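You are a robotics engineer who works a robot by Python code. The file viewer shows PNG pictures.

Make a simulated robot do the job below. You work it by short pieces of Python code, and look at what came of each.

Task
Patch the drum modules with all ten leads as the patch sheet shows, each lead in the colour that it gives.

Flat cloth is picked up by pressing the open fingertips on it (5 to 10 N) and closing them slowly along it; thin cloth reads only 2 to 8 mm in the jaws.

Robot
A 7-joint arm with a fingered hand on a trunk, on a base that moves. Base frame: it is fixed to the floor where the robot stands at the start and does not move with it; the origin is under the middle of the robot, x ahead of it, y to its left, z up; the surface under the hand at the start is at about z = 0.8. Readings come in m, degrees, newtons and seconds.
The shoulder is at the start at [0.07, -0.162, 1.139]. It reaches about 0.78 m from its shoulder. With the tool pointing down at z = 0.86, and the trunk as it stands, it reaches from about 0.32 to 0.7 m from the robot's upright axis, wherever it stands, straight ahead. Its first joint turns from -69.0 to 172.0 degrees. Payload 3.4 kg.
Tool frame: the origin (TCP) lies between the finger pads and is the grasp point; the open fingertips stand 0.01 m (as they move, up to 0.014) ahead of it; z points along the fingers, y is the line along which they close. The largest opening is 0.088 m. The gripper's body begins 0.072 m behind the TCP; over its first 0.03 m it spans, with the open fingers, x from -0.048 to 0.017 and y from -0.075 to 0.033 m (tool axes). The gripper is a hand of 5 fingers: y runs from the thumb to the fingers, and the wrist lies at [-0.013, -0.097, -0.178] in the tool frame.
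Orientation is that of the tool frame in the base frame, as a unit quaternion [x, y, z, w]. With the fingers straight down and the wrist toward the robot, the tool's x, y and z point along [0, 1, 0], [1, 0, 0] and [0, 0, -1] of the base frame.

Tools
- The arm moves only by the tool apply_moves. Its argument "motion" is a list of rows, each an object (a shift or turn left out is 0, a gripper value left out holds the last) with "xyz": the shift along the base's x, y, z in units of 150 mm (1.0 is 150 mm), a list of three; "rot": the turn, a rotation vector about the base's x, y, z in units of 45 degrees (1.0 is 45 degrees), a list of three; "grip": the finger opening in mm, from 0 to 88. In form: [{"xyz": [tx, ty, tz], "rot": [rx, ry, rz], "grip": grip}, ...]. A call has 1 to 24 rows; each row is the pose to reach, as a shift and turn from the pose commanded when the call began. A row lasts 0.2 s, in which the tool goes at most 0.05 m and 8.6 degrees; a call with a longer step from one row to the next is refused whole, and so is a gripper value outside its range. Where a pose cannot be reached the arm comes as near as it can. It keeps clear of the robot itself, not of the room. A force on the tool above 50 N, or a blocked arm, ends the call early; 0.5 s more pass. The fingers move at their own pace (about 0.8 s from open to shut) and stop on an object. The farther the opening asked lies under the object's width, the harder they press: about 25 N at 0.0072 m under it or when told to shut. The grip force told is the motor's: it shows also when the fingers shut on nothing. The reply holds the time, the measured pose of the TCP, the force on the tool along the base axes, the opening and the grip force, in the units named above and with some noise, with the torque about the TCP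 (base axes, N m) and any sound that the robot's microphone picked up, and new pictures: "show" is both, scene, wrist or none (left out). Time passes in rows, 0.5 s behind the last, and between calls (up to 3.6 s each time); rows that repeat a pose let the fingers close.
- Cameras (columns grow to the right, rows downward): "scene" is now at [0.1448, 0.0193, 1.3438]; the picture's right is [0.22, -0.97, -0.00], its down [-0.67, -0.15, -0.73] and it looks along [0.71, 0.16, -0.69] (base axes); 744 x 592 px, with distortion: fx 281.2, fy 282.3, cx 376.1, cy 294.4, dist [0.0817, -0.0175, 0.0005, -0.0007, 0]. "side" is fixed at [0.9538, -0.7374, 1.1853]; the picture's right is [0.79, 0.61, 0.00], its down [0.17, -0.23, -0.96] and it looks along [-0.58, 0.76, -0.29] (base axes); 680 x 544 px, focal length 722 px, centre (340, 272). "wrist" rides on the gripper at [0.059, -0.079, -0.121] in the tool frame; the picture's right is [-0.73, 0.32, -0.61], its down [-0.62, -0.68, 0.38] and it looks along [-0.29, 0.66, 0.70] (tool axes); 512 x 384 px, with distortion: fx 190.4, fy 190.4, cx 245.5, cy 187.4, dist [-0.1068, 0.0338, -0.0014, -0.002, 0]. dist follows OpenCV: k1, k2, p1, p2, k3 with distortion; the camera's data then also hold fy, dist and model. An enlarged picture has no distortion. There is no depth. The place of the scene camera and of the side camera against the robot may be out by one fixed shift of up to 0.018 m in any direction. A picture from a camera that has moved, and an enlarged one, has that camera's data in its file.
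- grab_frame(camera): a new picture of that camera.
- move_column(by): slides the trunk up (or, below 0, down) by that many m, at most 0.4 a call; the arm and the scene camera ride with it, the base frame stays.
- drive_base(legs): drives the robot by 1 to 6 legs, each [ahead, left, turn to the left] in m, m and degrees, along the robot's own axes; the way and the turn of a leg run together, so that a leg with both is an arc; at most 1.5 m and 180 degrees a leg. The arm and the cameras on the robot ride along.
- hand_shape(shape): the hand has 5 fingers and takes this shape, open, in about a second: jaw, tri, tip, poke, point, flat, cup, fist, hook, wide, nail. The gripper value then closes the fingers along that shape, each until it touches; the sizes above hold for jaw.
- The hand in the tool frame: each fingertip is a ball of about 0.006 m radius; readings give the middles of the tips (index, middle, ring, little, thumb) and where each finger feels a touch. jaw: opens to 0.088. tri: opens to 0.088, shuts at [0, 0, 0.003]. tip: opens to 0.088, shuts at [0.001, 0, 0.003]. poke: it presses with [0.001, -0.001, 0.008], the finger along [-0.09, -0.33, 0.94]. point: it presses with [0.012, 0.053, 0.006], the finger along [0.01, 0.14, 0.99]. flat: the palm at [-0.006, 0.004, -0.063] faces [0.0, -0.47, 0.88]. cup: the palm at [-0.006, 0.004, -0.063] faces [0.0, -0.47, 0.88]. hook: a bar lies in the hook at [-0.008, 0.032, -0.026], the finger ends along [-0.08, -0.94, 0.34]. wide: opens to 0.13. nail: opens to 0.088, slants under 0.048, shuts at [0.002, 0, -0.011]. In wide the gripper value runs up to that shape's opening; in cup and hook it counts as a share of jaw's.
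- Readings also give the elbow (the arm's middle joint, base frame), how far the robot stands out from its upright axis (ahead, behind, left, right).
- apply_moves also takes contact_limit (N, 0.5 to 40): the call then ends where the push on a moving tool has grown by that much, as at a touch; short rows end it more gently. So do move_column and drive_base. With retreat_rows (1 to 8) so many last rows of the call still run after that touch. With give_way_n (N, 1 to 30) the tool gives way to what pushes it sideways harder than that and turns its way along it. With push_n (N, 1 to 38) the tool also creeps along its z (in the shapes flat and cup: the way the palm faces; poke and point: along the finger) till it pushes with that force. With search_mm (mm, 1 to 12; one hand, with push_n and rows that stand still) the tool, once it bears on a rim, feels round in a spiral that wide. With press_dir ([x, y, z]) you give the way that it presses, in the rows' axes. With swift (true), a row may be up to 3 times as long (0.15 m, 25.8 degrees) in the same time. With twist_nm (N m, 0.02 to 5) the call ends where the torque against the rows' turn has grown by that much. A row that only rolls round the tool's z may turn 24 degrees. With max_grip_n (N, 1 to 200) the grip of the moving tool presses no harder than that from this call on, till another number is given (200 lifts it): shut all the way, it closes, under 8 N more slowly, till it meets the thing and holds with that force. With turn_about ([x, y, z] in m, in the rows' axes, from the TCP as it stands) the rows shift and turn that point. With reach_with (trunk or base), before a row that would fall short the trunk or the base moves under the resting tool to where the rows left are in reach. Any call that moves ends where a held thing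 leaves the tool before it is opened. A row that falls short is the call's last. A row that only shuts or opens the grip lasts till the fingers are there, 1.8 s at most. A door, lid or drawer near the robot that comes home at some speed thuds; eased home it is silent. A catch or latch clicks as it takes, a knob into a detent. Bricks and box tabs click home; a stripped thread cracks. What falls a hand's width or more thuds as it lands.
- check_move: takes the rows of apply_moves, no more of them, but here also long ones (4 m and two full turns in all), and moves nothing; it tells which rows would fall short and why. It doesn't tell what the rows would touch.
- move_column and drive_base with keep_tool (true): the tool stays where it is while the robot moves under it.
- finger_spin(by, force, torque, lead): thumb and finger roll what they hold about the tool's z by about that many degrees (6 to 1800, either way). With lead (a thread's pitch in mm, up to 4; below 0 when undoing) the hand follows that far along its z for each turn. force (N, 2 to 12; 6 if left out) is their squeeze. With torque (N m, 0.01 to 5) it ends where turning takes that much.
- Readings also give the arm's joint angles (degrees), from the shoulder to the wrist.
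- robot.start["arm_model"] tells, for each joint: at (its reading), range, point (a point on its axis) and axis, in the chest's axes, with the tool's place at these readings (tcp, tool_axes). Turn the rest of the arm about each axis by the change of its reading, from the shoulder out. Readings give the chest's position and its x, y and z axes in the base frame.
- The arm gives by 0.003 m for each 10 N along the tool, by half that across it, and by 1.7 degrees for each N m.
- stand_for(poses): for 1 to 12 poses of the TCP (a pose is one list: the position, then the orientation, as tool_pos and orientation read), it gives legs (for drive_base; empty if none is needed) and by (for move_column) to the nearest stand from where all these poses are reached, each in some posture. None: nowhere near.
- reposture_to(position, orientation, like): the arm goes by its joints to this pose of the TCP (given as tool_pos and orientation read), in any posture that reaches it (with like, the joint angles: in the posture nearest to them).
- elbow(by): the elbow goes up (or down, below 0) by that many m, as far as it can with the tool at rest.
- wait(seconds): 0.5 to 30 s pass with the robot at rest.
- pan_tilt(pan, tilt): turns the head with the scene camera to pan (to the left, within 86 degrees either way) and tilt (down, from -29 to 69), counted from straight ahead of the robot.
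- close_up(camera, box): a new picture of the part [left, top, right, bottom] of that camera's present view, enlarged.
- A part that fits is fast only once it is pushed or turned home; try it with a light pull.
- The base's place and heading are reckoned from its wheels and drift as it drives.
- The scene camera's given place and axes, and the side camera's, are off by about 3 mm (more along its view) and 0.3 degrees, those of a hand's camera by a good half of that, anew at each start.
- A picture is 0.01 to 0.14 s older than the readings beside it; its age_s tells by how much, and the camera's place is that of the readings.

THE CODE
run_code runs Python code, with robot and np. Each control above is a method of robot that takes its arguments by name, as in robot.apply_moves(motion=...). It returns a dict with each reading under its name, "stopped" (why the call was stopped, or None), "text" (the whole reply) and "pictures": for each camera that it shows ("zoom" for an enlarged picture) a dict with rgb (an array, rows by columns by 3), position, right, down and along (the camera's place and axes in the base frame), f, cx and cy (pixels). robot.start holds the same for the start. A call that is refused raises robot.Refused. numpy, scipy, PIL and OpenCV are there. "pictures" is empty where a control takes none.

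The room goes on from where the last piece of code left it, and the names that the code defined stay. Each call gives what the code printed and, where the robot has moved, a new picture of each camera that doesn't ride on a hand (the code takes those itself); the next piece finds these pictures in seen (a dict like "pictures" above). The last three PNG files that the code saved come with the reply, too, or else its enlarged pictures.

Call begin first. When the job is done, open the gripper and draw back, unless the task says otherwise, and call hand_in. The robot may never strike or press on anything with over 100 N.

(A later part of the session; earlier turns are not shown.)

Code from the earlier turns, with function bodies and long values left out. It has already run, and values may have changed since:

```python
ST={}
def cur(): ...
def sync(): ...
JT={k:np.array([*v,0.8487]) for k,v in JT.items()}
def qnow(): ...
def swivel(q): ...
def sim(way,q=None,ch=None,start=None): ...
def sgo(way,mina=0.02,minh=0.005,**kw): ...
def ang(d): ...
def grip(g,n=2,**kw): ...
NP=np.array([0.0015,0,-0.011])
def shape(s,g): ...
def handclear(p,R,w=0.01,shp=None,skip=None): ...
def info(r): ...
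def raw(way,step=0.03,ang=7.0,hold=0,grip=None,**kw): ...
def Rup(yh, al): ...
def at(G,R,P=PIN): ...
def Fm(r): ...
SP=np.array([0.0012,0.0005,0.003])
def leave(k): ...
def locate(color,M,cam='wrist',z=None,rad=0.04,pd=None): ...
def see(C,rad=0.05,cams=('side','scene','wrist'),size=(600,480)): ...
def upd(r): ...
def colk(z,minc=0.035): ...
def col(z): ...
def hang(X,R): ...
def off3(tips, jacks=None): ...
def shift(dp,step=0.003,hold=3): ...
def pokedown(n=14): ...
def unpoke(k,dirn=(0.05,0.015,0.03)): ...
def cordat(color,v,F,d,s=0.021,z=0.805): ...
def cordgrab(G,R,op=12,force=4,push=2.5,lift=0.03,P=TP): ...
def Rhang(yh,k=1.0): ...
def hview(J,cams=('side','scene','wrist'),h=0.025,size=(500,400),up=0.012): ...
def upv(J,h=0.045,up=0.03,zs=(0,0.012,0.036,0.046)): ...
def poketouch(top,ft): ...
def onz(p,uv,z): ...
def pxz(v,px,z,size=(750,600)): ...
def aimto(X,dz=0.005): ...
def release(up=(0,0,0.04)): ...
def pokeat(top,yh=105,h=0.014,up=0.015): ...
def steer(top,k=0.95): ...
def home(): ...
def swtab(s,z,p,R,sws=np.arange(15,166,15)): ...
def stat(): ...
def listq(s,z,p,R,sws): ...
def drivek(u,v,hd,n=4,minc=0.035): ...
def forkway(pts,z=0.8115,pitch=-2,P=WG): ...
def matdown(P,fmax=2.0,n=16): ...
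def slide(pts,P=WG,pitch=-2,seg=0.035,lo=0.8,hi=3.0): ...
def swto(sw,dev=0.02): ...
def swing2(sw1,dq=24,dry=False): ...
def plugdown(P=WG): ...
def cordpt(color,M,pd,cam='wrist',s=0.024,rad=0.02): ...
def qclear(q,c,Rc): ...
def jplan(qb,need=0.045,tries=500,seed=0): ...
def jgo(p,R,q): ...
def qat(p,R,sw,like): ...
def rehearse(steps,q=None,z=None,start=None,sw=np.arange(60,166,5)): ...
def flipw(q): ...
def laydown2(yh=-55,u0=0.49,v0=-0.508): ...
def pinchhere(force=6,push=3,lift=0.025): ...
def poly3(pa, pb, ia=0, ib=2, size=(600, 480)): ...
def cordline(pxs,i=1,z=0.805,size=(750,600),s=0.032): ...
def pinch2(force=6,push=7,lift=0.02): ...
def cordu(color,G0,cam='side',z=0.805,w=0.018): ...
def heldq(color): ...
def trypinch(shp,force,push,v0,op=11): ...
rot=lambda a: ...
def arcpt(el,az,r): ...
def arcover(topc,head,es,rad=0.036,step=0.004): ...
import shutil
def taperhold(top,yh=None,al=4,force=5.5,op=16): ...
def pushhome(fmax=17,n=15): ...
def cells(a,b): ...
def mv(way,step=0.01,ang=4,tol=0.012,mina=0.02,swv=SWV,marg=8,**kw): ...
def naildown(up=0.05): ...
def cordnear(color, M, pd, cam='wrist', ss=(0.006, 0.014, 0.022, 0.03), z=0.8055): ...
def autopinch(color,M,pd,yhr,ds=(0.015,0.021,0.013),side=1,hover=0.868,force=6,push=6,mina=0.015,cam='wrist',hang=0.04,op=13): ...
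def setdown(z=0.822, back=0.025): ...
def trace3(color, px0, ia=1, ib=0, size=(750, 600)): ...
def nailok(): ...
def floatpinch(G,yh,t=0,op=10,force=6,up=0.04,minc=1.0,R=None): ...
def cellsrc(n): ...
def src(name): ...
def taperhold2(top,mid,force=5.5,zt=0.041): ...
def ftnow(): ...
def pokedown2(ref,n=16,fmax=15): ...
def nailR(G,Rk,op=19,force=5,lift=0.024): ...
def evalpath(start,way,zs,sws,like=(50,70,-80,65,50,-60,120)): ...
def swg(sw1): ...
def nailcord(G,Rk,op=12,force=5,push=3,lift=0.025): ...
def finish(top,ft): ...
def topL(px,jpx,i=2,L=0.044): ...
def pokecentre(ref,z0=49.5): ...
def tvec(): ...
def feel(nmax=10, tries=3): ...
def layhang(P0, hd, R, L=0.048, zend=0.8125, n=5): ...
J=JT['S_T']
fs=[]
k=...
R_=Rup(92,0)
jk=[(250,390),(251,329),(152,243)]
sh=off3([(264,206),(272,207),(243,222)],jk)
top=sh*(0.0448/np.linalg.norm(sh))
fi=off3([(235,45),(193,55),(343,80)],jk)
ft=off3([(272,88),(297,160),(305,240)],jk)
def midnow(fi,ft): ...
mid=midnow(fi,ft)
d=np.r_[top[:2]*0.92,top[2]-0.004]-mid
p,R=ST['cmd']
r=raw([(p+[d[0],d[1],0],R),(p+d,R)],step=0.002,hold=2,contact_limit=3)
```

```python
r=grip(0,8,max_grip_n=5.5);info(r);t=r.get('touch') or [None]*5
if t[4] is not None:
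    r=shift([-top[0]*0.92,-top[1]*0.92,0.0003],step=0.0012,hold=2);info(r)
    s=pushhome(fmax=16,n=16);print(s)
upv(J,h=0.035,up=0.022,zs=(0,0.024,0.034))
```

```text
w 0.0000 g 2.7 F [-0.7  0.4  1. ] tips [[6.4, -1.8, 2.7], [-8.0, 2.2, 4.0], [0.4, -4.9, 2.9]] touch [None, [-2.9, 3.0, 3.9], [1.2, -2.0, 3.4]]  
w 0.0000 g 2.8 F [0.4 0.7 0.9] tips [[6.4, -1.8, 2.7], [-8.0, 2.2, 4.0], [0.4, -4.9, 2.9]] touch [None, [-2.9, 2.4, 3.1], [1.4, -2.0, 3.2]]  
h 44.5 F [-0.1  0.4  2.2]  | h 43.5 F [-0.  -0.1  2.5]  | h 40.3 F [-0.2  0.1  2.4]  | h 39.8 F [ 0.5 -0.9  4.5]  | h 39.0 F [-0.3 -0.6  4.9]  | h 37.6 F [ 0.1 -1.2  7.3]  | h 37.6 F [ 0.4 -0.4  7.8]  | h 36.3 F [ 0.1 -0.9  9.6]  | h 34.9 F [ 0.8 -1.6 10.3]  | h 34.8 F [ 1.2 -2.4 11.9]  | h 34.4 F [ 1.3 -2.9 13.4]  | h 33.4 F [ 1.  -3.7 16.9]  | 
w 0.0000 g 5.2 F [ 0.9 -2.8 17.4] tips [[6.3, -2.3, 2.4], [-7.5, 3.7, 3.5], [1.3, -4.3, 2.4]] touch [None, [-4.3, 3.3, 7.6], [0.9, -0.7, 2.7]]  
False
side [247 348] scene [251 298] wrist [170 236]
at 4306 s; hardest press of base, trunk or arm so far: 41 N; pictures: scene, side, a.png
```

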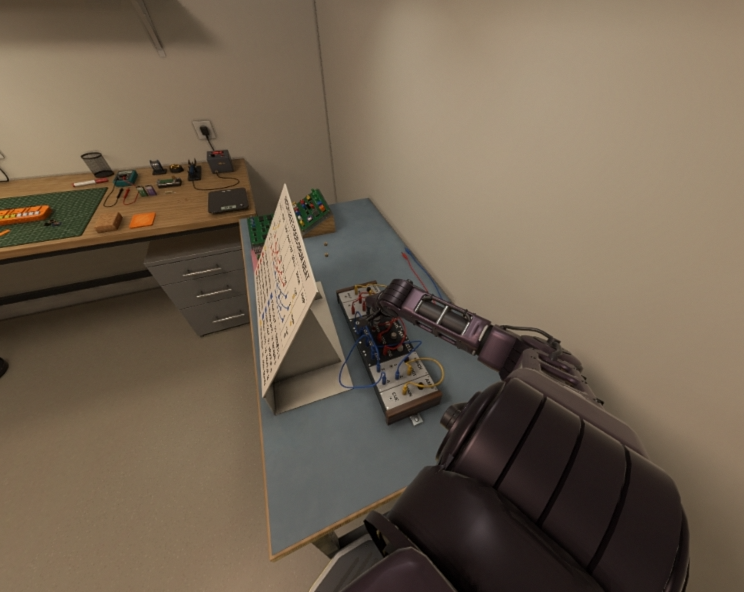

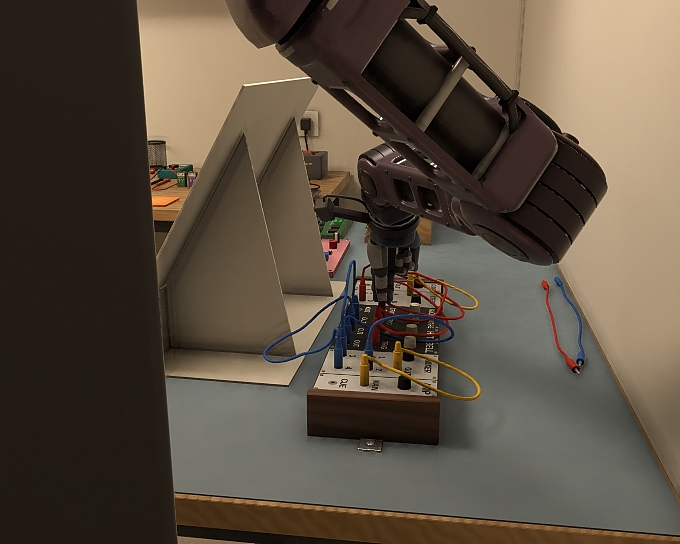

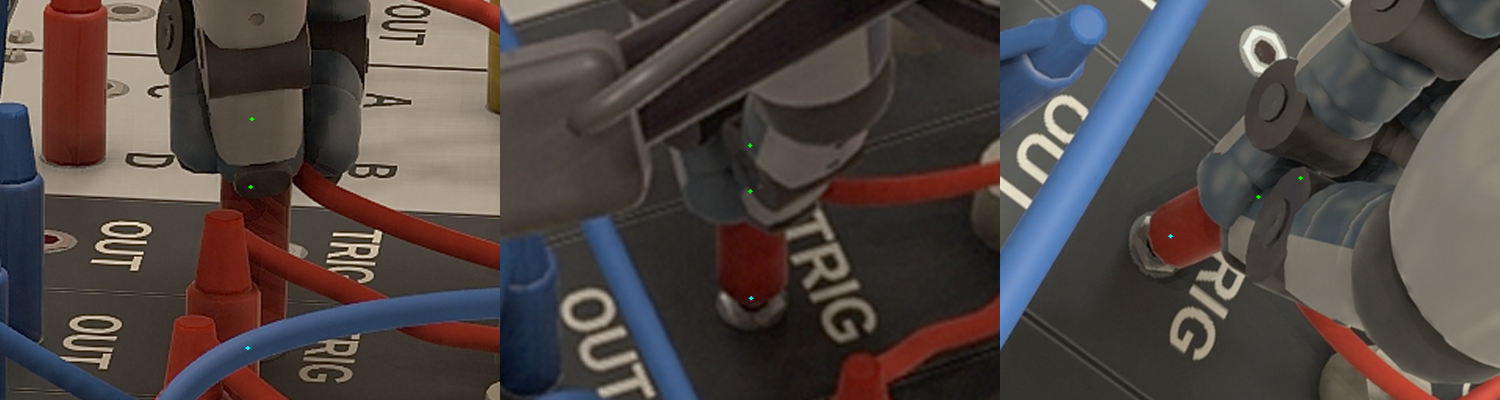

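```python
def pushhome2(fmax=16,n=16):
    # as pushhome, but gives way sideways to the side force
    snap=False
    for i in range(n):
        f=Fm(ST['r']);e=np.clip(np.sign(f[:2])*np.maximum(abs(f[:2])-0.6,0)*0.0007,-0.0012,0.0012)
        p,R=ST['cmd'];r=raw([(p+[e[0],e[1],-0.0018 if f[2]<11 else -0.0008],R)],step=0.0011,hold=2);f=Fm(r);pm,Rm=cur();h=(pm+Rm@SP-J)[2];t=r.get('touch') or [None]*5
        print('h %.1f F'%(h*1e3),f.round(1),r.get('heard') or '',end=' | ')
        if r.get('heard'): snap=True
        if snap and f[2]>9.5 or f[2]>fmax or h<0.022: break
        if np.hypot(f[0],f[1])>4.5 or (i>1 and t[4] is None): print('SLIP?');break
    print();info(r);return snap
r=shift([0,0,0.007],step=0.0012,hold=1);print(Fm(r));r=shift([0.0007,-0.003,0],step=0.001,hold=3);print(Fm(r))
s=pushhome2();print(s);upv(J,h=0.035,up=0.022,zs=(0,0.024,0.034))
```

```text
[ 0.4502 -3.1092  5.9909]
[ 0.4954 -0.43    6.359 ]
h 33.3 F [0.2 0.1 8.1]  | h 31.1 F [-0.  -0.8  8. ] snap | h 30.2 F [ 0.3 -0.4  8.2]  | h 29.8 F [ 0.3 -1.3 11.2]  | 
w 0.0000 g 5.5 F [ 0.8 -0.6 11.2] tips [[7.5, -1.9, 2.2], [-8.1, 2.2, 4.4], [1.3, -4.3, 2.4]] touch [None, [-4.2, 4.1, 7.7], [2.7, 0.2, 2.5]]  
True
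side [247 348] scene [251 298] wrist [168 237]
at 4312 s; hardest press of base, trunk or arm so far: 41 N; pictures: scene, side, a.png
```

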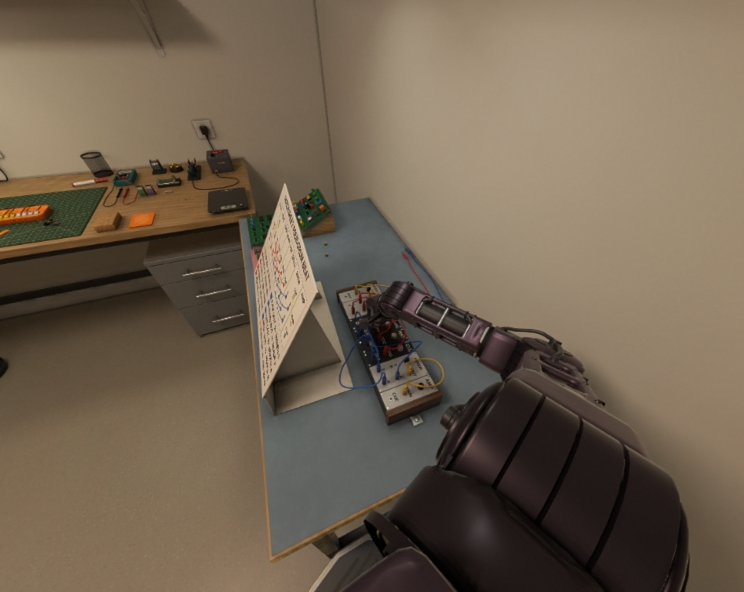

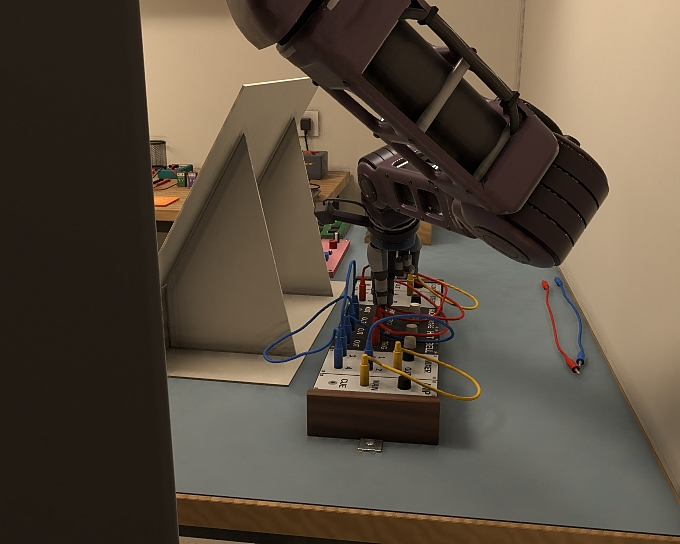

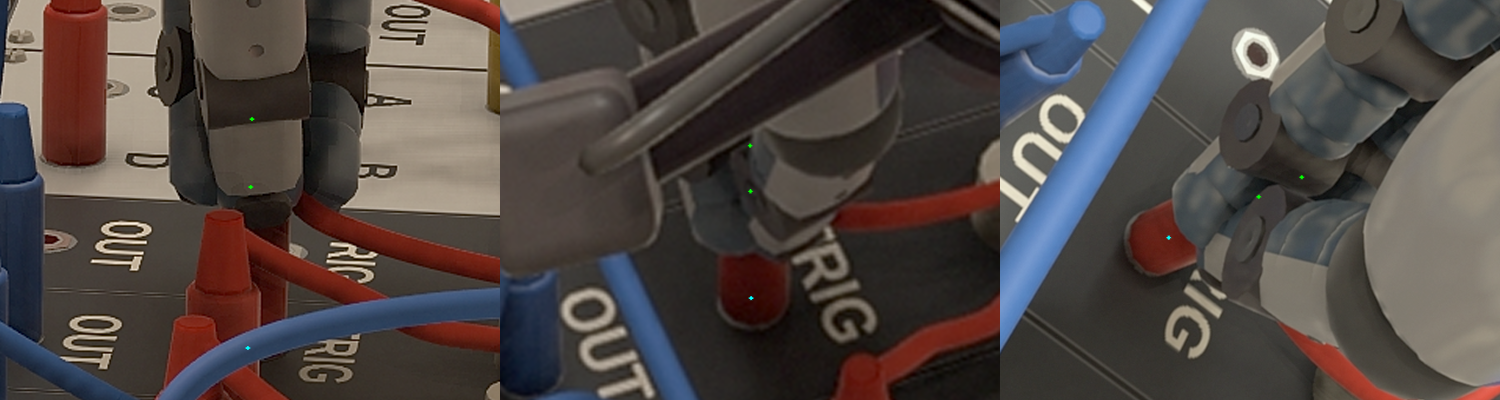

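```python
sync();shift([0,0,0.004],hold=0);leave('S_T');r=shift([0.005,0,0.045],step=0.008,hold=1);info(r)
shape('nail',12);hview(J,h=0.06,up=0.02);shutil.copy('a.png','b.png')
mv([at([0.47,-0.19,0.99],Rup(75,0),NP)],step=0.015,swv=np.arange(55,100,5));stat()
p,R=at([0.55,-0.19,0.96],Rup(50,0),NP);q=qat(p,R,108,[60,75,-90,80,50,-55,90]);print(np.degrees(q).round());jgo(p,R,q)
mv([at([0.60,-0.225,0.90],Rup(25,0),NP)],step=0.012,swv=np.arange(105,135,5));swg(125);mv([at([0.625,-0.25,0.865],Rup(15,0),NP)],step=0.01,swv=np.arange(110,140,5),hold=2);stat()
see([0.645,-0.225,0.807],0.04)
```

```text
w 0.0165 g 0.0 F [-0.3  0.3  0.1] tips [[6.2, 13.4, 3.5], [-7.9, 13.2, 2.6], [-0.1, -14.0, 2.4]] touch [None, None, None]  
w 0.0162 g 0.0 F [ 0.5 -0.3 -0.4] tips [[6.9, 13.1, 3.6], [-6.9, 13.8, 3.9], [-0.1, -14.0, 2.4]] touch [None, None, None]  
w 0.0162 g 0.1 F [-1.2  0.  -0.4] tips [[6.9, 13.1, 3.6], [-6.9, 13.8, 3.9], [-0.1, -14.0, 2.4]] touch [None, None, None]  
side [249 278] scene [250 252] wrist [217 216] 
z 1.271 sw 70 clear [0.075 0.122] [-2, 64, 4, 99, 38, -71, 49] [ 0.474 -0.191  0.976]
[ 48.  85. -74.  88.  45. -57.  89.]
[[48, 85, -74, 88, 45, -57, 89]]
z 1.271 sw 107 clear [0.061 0.103] [44, 84, -69, 88, 45, -57, 89] [ 0.551 -0.191  0.948]
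z 1.271 sw 130 clear [0.082 0.033] [63, 78, -112, 74, 53, -55, 125] [ 0.627 -0.252  0.852]
at 4333 s; hardest press of base, trunk or arm so far: 41 N; pictures: scene, side, b.png, a.png
```

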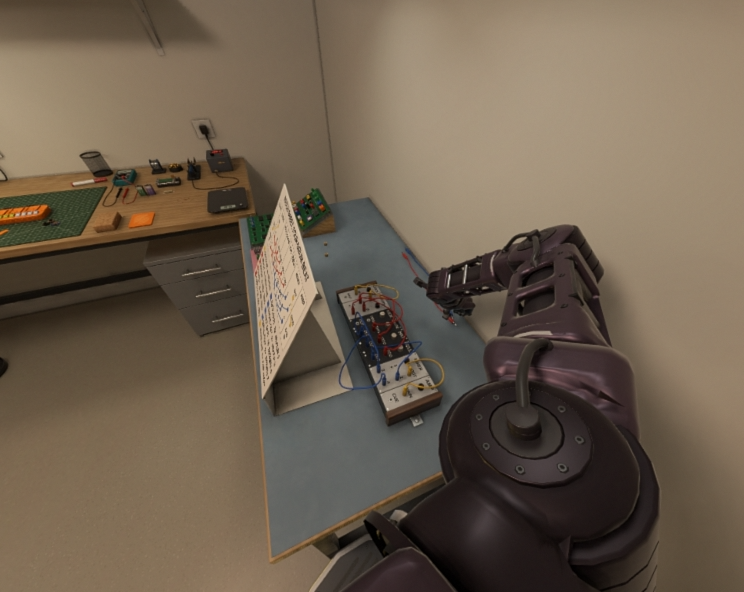

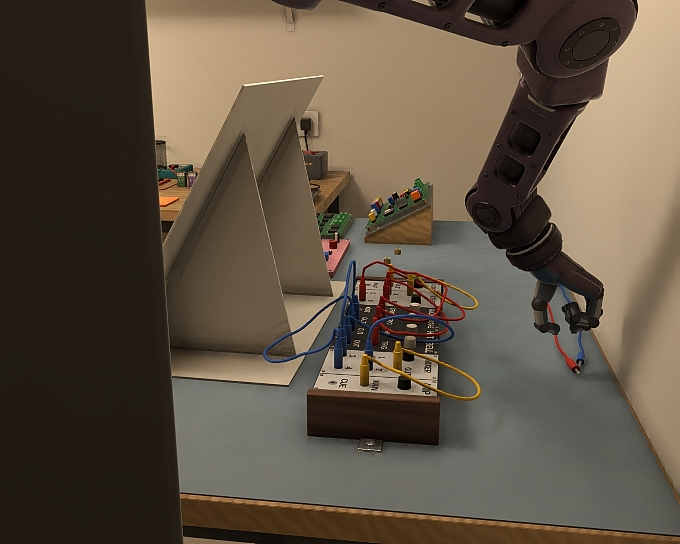

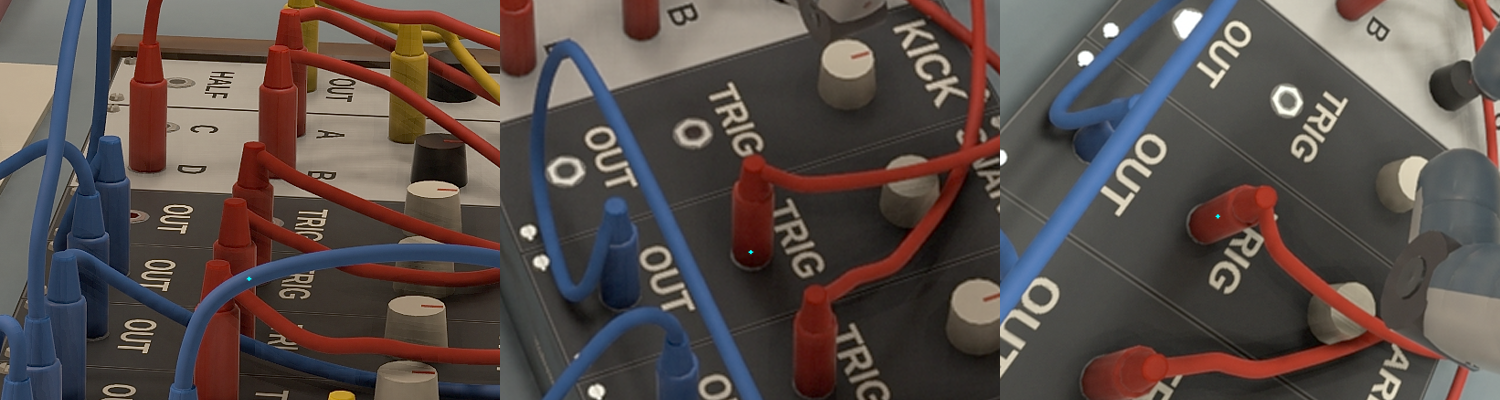

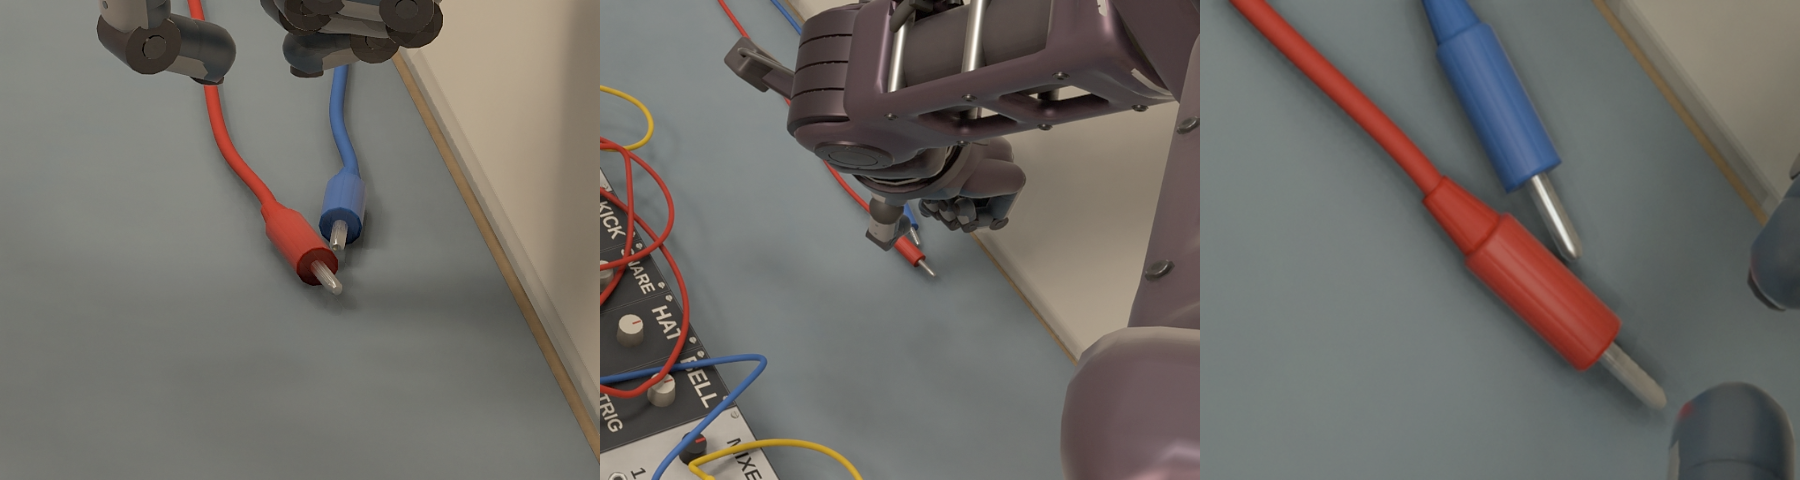

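```python
F,d,e,v=locate('r',np.array([0.641,-0.232,0.807]),'wrist',pd=283,rad=0.025);assert e<0.8;G=F-0.0055*d;Rk=Rup(ang(d)+90+4,0)
hc=handclear(*at(G,Rk,NP),0.017,'nail');print(G,hc);assert [h for h in hc if h[1]=='wall'][0][0]>6
def nailR(G,Rk,op=19,force=5,lift=0.024,minh=-0.003):
    G=np.array(G,float)
    sgo([at(G+[0,0,0.03],Rk,NP)],quiet=True,grip=op,step=0.008,minh=0.003,contact_limit=4);sgo([at(G+[0,0,0.009],Rk,NP)],step=0.008,quiet=True,minh=minh,contact_limit=4)
    r=raw([at(G-[0,0,0.005],Rk,NP)],step=0.0012,contact_limit=3);print('touch',(cur()[0]+Rk@NP).round(4),bool(r['stopped']))
    r=grip(0,6,max_grip_n=force,push_n=3,press_dir=[0,0,-1]);p,R=cur()
    r=raw([(p+[0,0,lift],R)],step=0.008,hold=1);info(r);nailok()
nailR(G,Rk,op=17,lift=0.012)
sw_=np.arange(105,140,5)
def dragright():
    mv([at([0.615,-0.255,0.826],Rup(16,0),NP),at([0.59,-0.285,0.828],Rup(12,0),NP)],swv=sw_,marg=5);nailok();colk(1.35);stat()
    mv([at([0.583,-0.36,0.83],Rup(14,0),NP)],swv=sw_);nailok();colk(1.40);swg(122);stat()
    mv([at([0.584,-0.41,0.83],Rup(20,0),NP)]);nailok();colk(1.44);stat()
    mv([at([0.586,-0.455,0.83],Rup(28,0),NP),at([0.58,-0.498,0.826],Rup(38,0),NP)],marg=10);nailok();stat()
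    naildown(0.07)
dragright()
see((0.58,-0.33,0.81),0.22,cams=('side','scene'),size=(750,600))
```

```text
plug mid [ 0.6442 -0.2342  0.807 ] ang -80.3 err 0.24
[ 0.6453 -0.2406  0.807 ] [(-2.3, 'mat', [2, 12, -10]), (7.3, 'wall', [4, 40, -25]), (87.0, 'case', [62, -86, -128])]
touch [ 0.6457 -0.2405  0.81  ] True
w 0.0060 g 5.1 F [-0.1 -0.6  0.4] tips [[3.1, 7.6, -11.2], [1.4, -10.9, -12.0]] touch [[2.7, 3.0, -9.9], [1.7, -5.4, -10.9]]  
w 0.0060 w 0.0056 z 1.350 sw 147 clear [0.094 0.057] [49, 60, -118, 59, 54, -45, 142] [ 0.591 -0.286  0.814]
w 0.0046 z 1.404 sw 120 clear [0.096 0.061] [5, 57, -57, 64, 24, -56, 138] [ 0.584 -0.362  0.819]
w 0.0046 z 1.439 sw 130 clear [0.099 0.061] [-1, 54, -59, 63, 13, -50, 146] [ 0.585 -0.412  0.819]
w 0.0046 z 1.440 sw 157 clear [0.082 0.056] [-18, 55, -58, 73, -14, -48, 158] [ 0.581 -0.499  0.815]
down [ 0.5802 -0.4994  0.8111]
at 4364 s; hardest press of base, trunk or arm so far: 41 N; pictures: scene, side, a.png
```

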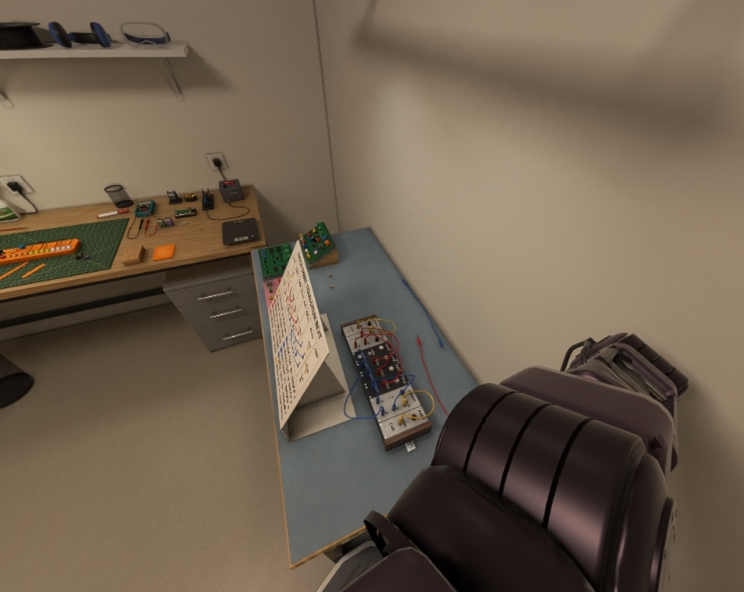

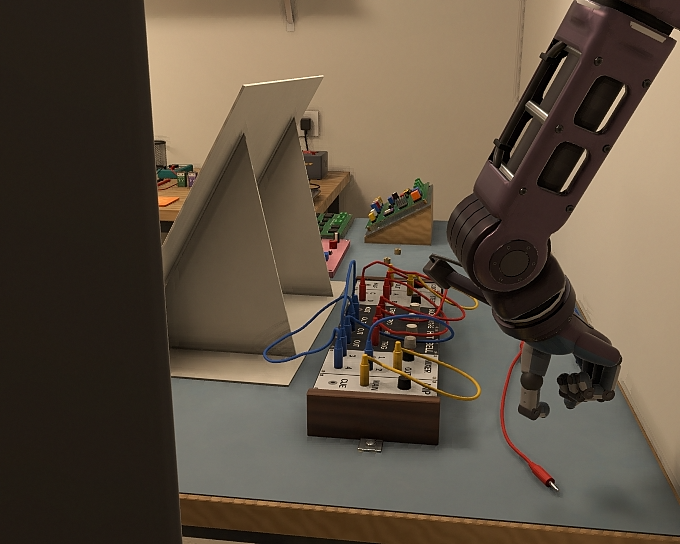

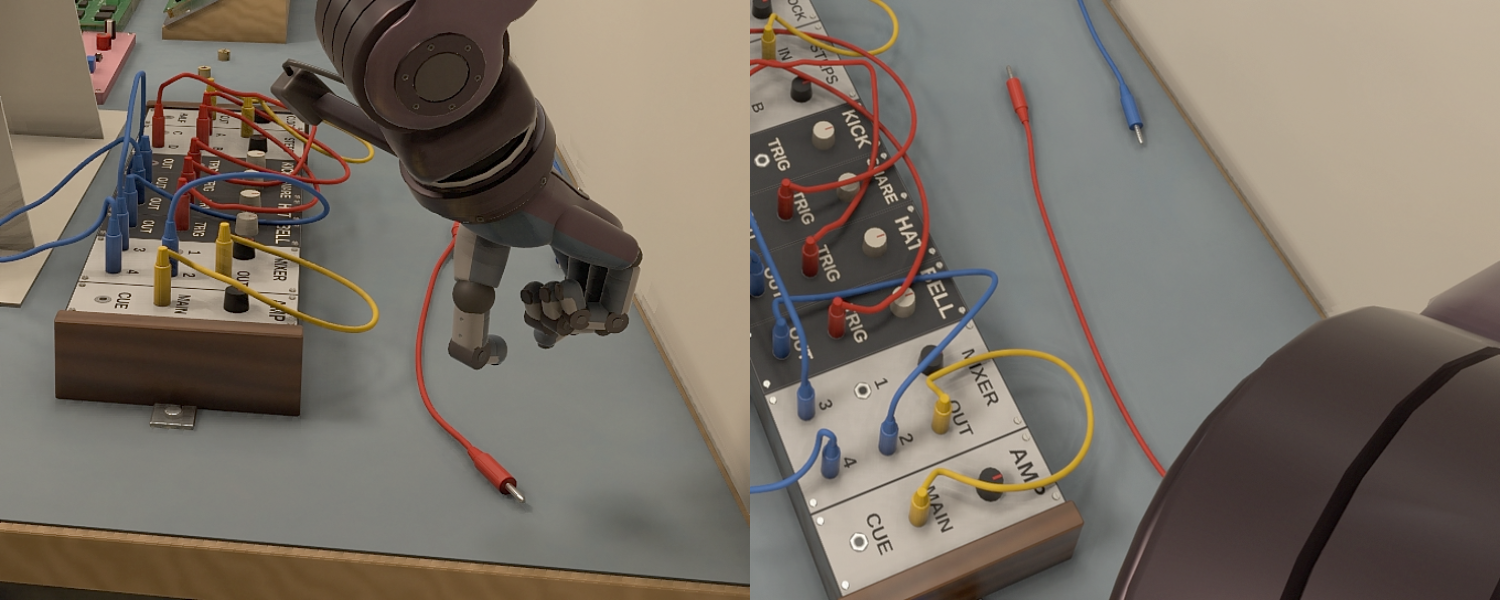

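```python
def keepq3(lim=-55):
    for i in range(3):
        if np.degrees(qnow()[2])>lim: swg(swivel(qnow())+10)
def backleft(G,z=0.865):
    sw_=np.arange(115,160,5)
    mv([at([0.584,-0.41,z],Rup(24,0),NP)],step=0.015,swv=sw_);keepq3();colk(1.40);stat()
    mv([at([0.585,-0.35,z],Rup(16,0),NP)],step=0.015,swv=sw_);keepq3();colk(1.35);keepq3();stat()
    mv([at([0.587,-0.28,z],Rup(12,2),NP)],step=0.015,swv=sw_,marg=5);keepq3();colk(1.30);stat()
    mv([at([G[0],G[1]-0.012,z],Rup(6,4),NP)],step=0.015,swv=sw_,marg=5,grip=12);colk(1.255);swg(126);raw([ST['cmd']],hold=2);stat()
backleft([0.588,-0.197]);J=JT['C']
see([0.588,-0.19,0.807],0.04)
```

```text
z 1.402 sw 138 clear [0.066 0.074] [-6, 69, -59, 87, 14, -58, 150] [ 0.586 -0.411  0.855]
z 1.348 sw 133 clear [0.07  0.073] [21, 76, -80, 88, 33, -60, 146] [ 0.585 -0.35   0.854]
z 1.302 sw 121 clear [0.077 0.073] [31, 76, -76, 82, 42, -65, 134] [ 0.586 -0.28   0.855]
z 1.251 sw 123 clear [0.107 0.072] [68, 71, -110, 69, 58, -64, 129] [ 0.589 -0.209  0.853]
at 4380 s; hardest press of base, trunk or arm so far: 41 N; pictures: scene, side, a.png
```

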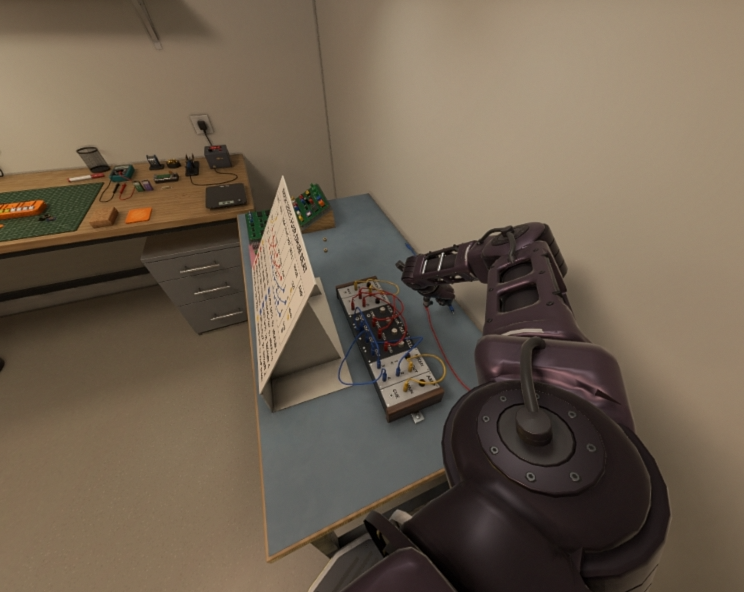

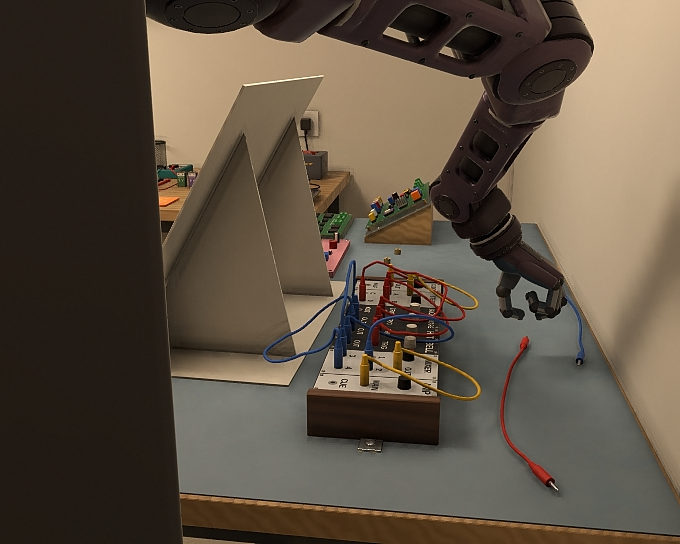

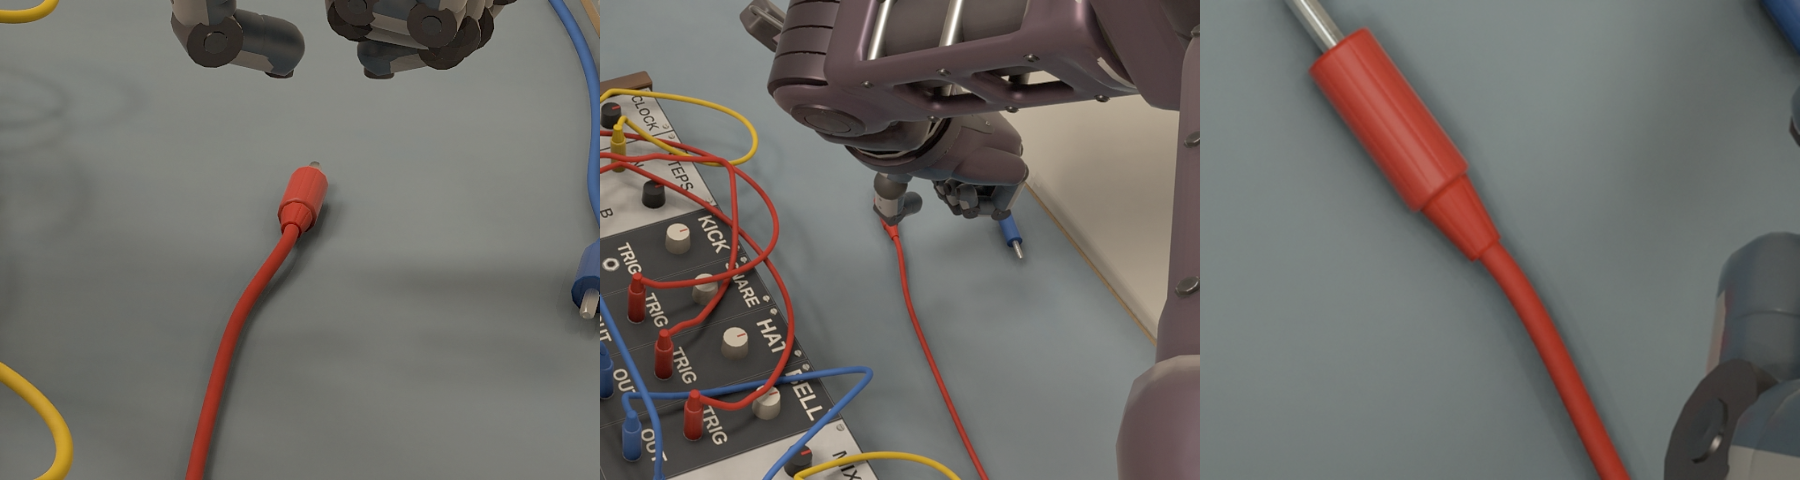

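```python
v=ST['vs'][2];Tq=pxz(v,(289,252),0.807,(600,480));K1=pxz(v,(338,322),0.8058,(600,480));dv=(K1-Tq)*[1,1,0];dv/=np.linalg.norm(dv);print(Tq,ang(dv))
G=Tq+0.0078*dv;Rk=Rup(max(ang(dv)+90,-4),3)
nailcord(G,Rk);a=heldq('r');print(a);assert a>100
p,R=ST['cmd'];X=p+R@NP;raw([at([X[0],X[1],0.868],R,NP)],step=0.006,hold=2);print(heldq('r'))
R2=Rup(120,-4)
CA=[at([0.588,-0.185,0.895],Rup(22,2),NP),at([0.58,-0.16,0.93],Rup(48,0),NP),at([0.565,-0.11,0.96],Rup(72,0),NP),at([0.52,-0.07,0.97],Rup(92,0),NP),at([0.44,-0.055,0.975],Rup(108,-4),NP),at([0.368,-0.062,0.975],R2,NP),at([0.373,-0.095,0.962],R2,NP)]
s=sim(CA);print(s);assert s['err']<0.001 and s['marg']>5
sgo(CA,step=0.012,ang=4,quiet=True);print(heldq('r'));stat()
G1=J+[0,0,0.014]-R2@np.array([0.013,-0.001,0.048])
sgo([at([G1[0],G1[1],0.945],R2,NP),at(G1,R2,NP)],step=0.006,hold=5,quiet=True,contact_limit=3);hview(J,h=0.04,up=0.028)
```

```text
[ 0.5845 -0.1893  0.807 ] -102.15571827904618
touch [ 0.5832 -0.1961  0.8093] True
w 0.0092 g 5.1 F [-0.6  0.3 -0.3] tips [[2.5, 9.2, -11.2], [2.4, -8.5, -12.3]] touch [None, None]  stopped in row 8: the force on the tool changed by as much as was asked; the commanded pose now lies on the row's line, as far along as the tool got
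w 0.0000 g 4.7 F [ 0.2 -0.7  1.9] tips [[4.0, 5.4, -10.1], [1.9, -6.9, -10.7]] touch [[4.8, 4.7, -3.7], [-0.7, -1.5, -3.9]]  
w 0.0000 g 5.1 F [-0.2 -0.6  0.9] tips [[4.0, 5.4, -10.1], [1.9, -6.9, -10.7]] touch [None, None]  
2161
5043
{'q': array([ 78.,  64., -98.,  64.,  93., -33.,  -6.]), 'arm': 0.081, 'hand': 0.067, 'marg': 14, 'err': 0.0, 'jump': 17, 'sw': 104}
3111
z 1.251 sw 105 clear [0.113 0.105] [79, 64, -100, 66, 92, -33, -4] [ 0.376 -0.095  0.948]
side [248 366] scene [261 321] wrist [165 233]
at 4406 s; hardest press of base, trunk or arm so far: 41 N; pictures: scene, side, a.png
```

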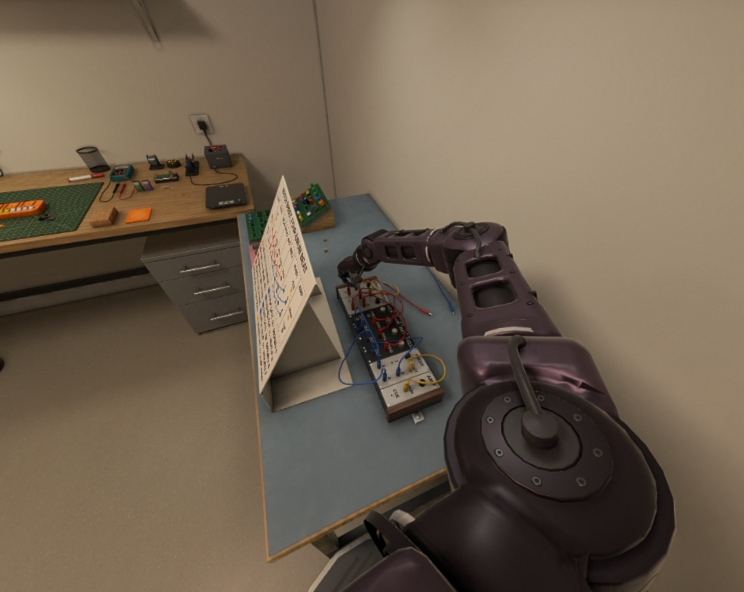

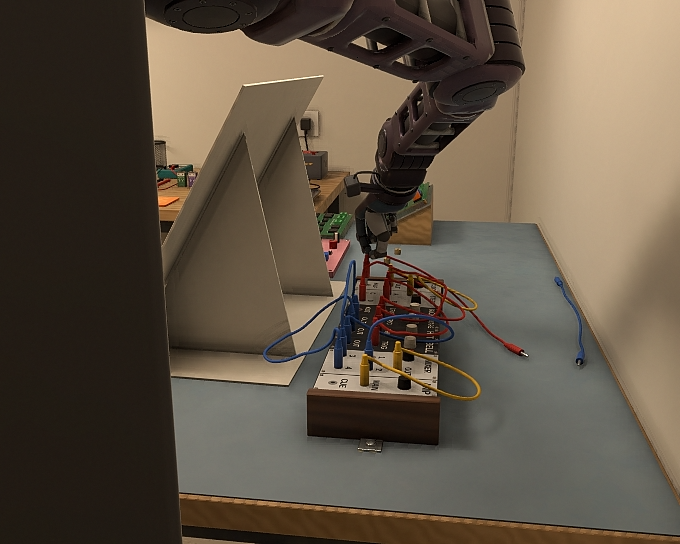

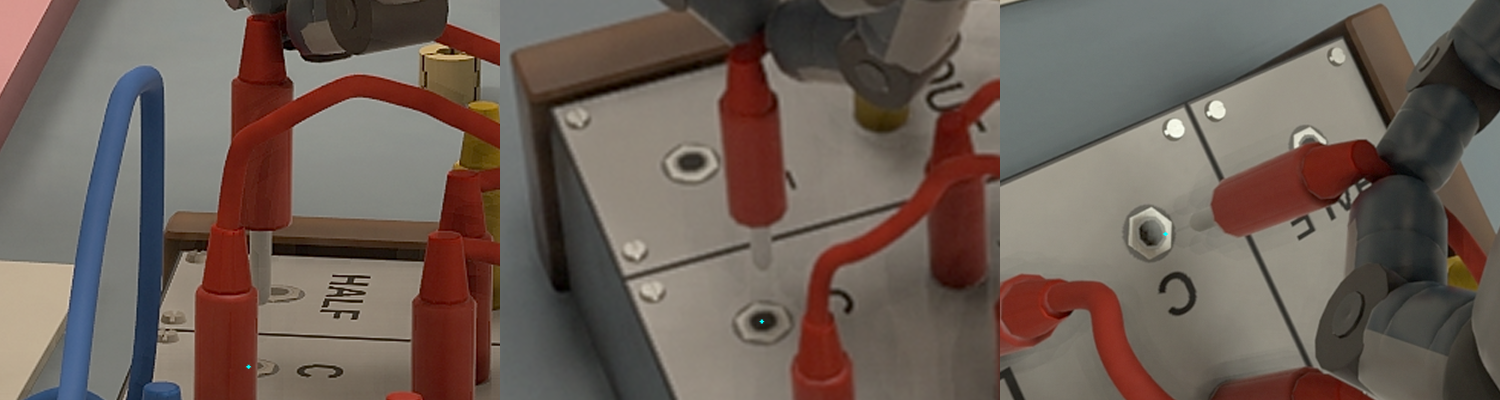

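```python
d=off3([(260,307),(262,270),(190,221)],[(251,367),(263,322),(150,233)])
shift([-d[0],-d[1],0],step=0.002,hold=1);shift([0,0,0.0015-d[2]],step=0.002,hold=5);info(ST['r']);hview(J,h=0.018,up=0.009)
```

```text
tip - jack [1.1 2.4 9.5] [0.  0.2 0.2]
w 0.0000 g 4.5 F [ 0.   1.2 -0.5] tips [[4.0, 5.4, -10.1], [2.3, -6.9, -10.9]] touch [None, None]  
side [249 319] scene [258 286] wrist [187 225]
at 4413 s; hardest press of base, trunk or arm so far: 41 N; pictures: scene, side, a.png
```

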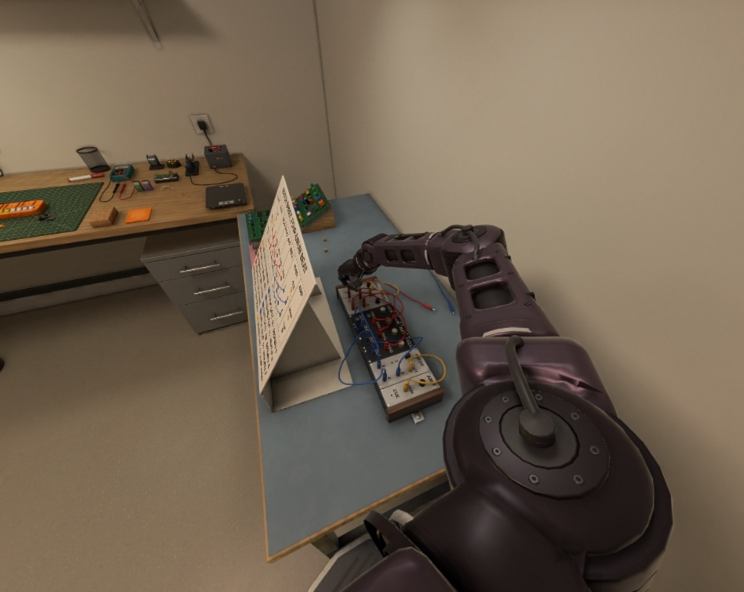

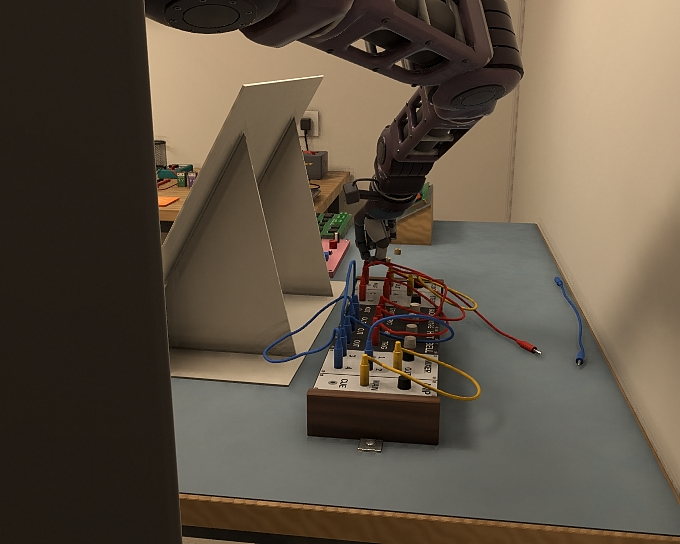

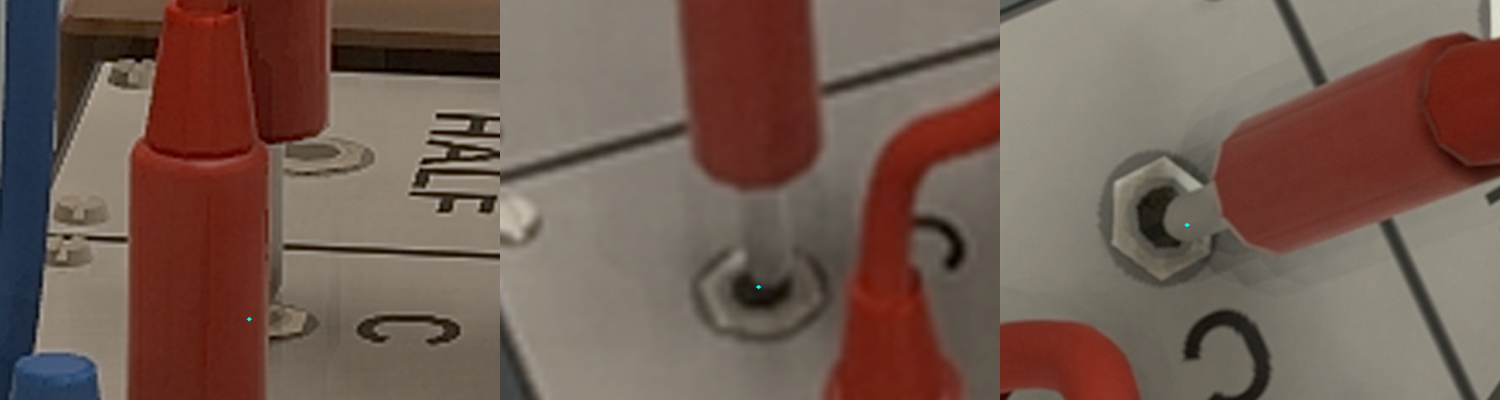

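```python
for n in ['hview','off3','shift','stat','midnow','pushhome2','leave','grip','sync','at','Rup','see','shape','mv','sgo']:
    try:
        src(n)
    except Exception as e:
        print(n,'ERR',e)
```

```text
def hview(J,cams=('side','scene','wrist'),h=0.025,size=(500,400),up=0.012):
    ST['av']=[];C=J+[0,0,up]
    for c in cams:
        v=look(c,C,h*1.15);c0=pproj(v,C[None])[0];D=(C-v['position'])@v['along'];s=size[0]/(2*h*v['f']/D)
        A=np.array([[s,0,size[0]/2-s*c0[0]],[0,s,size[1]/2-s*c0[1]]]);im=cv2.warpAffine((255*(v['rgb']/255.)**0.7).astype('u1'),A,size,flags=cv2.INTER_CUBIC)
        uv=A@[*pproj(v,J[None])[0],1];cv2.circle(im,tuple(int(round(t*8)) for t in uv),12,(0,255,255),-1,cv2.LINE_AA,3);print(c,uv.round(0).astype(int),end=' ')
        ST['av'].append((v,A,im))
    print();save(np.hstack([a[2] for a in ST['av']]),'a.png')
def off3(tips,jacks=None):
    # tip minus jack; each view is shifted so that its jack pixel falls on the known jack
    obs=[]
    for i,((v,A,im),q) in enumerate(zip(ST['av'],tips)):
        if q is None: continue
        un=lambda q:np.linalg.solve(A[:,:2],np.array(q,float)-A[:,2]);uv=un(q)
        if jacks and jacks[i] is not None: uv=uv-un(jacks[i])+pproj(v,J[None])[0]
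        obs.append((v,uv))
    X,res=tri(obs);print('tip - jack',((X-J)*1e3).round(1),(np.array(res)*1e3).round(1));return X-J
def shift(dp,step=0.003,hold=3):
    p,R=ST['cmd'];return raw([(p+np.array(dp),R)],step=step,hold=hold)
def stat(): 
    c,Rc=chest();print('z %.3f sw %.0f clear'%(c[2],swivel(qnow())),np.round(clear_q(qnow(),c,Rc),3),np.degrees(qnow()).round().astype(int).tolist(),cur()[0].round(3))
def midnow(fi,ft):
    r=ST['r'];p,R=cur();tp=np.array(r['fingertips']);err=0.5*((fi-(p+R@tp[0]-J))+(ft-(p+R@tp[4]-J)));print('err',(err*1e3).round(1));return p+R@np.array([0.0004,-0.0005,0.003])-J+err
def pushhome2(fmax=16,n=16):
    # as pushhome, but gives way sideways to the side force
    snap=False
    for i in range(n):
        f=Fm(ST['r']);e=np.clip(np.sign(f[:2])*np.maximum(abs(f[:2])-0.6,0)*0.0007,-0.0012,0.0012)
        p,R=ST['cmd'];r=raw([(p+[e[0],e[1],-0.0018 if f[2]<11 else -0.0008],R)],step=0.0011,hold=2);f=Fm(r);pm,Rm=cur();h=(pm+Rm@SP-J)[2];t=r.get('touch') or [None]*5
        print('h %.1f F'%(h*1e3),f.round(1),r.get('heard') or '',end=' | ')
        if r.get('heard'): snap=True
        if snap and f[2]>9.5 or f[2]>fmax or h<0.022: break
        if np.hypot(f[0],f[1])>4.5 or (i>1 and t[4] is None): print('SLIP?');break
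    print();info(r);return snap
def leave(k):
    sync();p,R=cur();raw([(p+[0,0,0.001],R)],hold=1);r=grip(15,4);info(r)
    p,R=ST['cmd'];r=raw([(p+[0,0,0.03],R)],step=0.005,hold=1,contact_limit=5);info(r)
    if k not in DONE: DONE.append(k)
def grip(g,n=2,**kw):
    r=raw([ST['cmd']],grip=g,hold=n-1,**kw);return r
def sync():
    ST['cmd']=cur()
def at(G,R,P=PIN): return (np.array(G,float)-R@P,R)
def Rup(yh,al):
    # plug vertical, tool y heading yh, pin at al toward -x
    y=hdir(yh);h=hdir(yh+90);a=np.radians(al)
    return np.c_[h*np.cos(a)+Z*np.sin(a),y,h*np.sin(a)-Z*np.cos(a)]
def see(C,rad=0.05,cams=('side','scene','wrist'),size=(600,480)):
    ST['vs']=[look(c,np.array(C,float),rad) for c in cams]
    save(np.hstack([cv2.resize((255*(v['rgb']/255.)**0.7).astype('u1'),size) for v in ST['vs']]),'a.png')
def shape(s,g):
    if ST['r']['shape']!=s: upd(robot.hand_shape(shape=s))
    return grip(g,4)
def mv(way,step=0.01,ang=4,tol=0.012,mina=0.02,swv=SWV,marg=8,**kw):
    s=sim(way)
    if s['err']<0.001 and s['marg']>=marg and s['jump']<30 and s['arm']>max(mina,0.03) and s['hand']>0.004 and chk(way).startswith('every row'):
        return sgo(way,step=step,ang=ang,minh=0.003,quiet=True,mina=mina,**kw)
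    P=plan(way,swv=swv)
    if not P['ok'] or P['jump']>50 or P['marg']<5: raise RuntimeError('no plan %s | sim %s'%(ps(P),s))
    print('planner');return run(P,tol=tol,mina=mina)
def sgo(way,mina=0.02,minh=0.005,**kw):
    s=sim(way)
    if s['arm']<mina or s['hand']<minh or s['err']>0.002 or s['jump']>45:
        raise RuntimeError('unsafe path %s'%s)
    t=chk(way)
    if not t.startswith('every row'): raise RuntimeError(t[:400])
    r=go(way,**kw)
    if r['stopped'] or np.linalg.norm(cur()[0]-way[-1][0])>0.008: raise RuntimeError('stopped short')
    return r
at 4413 s; hardest press of base, trunk or arm so far: 41 N; pictures: none, as the robot has not moved
```

```python
src('cellsrc')
import linecache
ks=[k for k in linecache.cache.keys()]
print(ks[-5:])
```

```text
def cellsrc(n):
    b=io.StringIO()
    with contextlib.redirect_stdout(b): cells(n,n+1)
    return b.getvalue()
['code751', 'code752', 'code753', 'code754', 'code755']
at 4413 s; hardest press of base, trunk or arm so far: 41 N; pictures: none, as the robot has not moved
```

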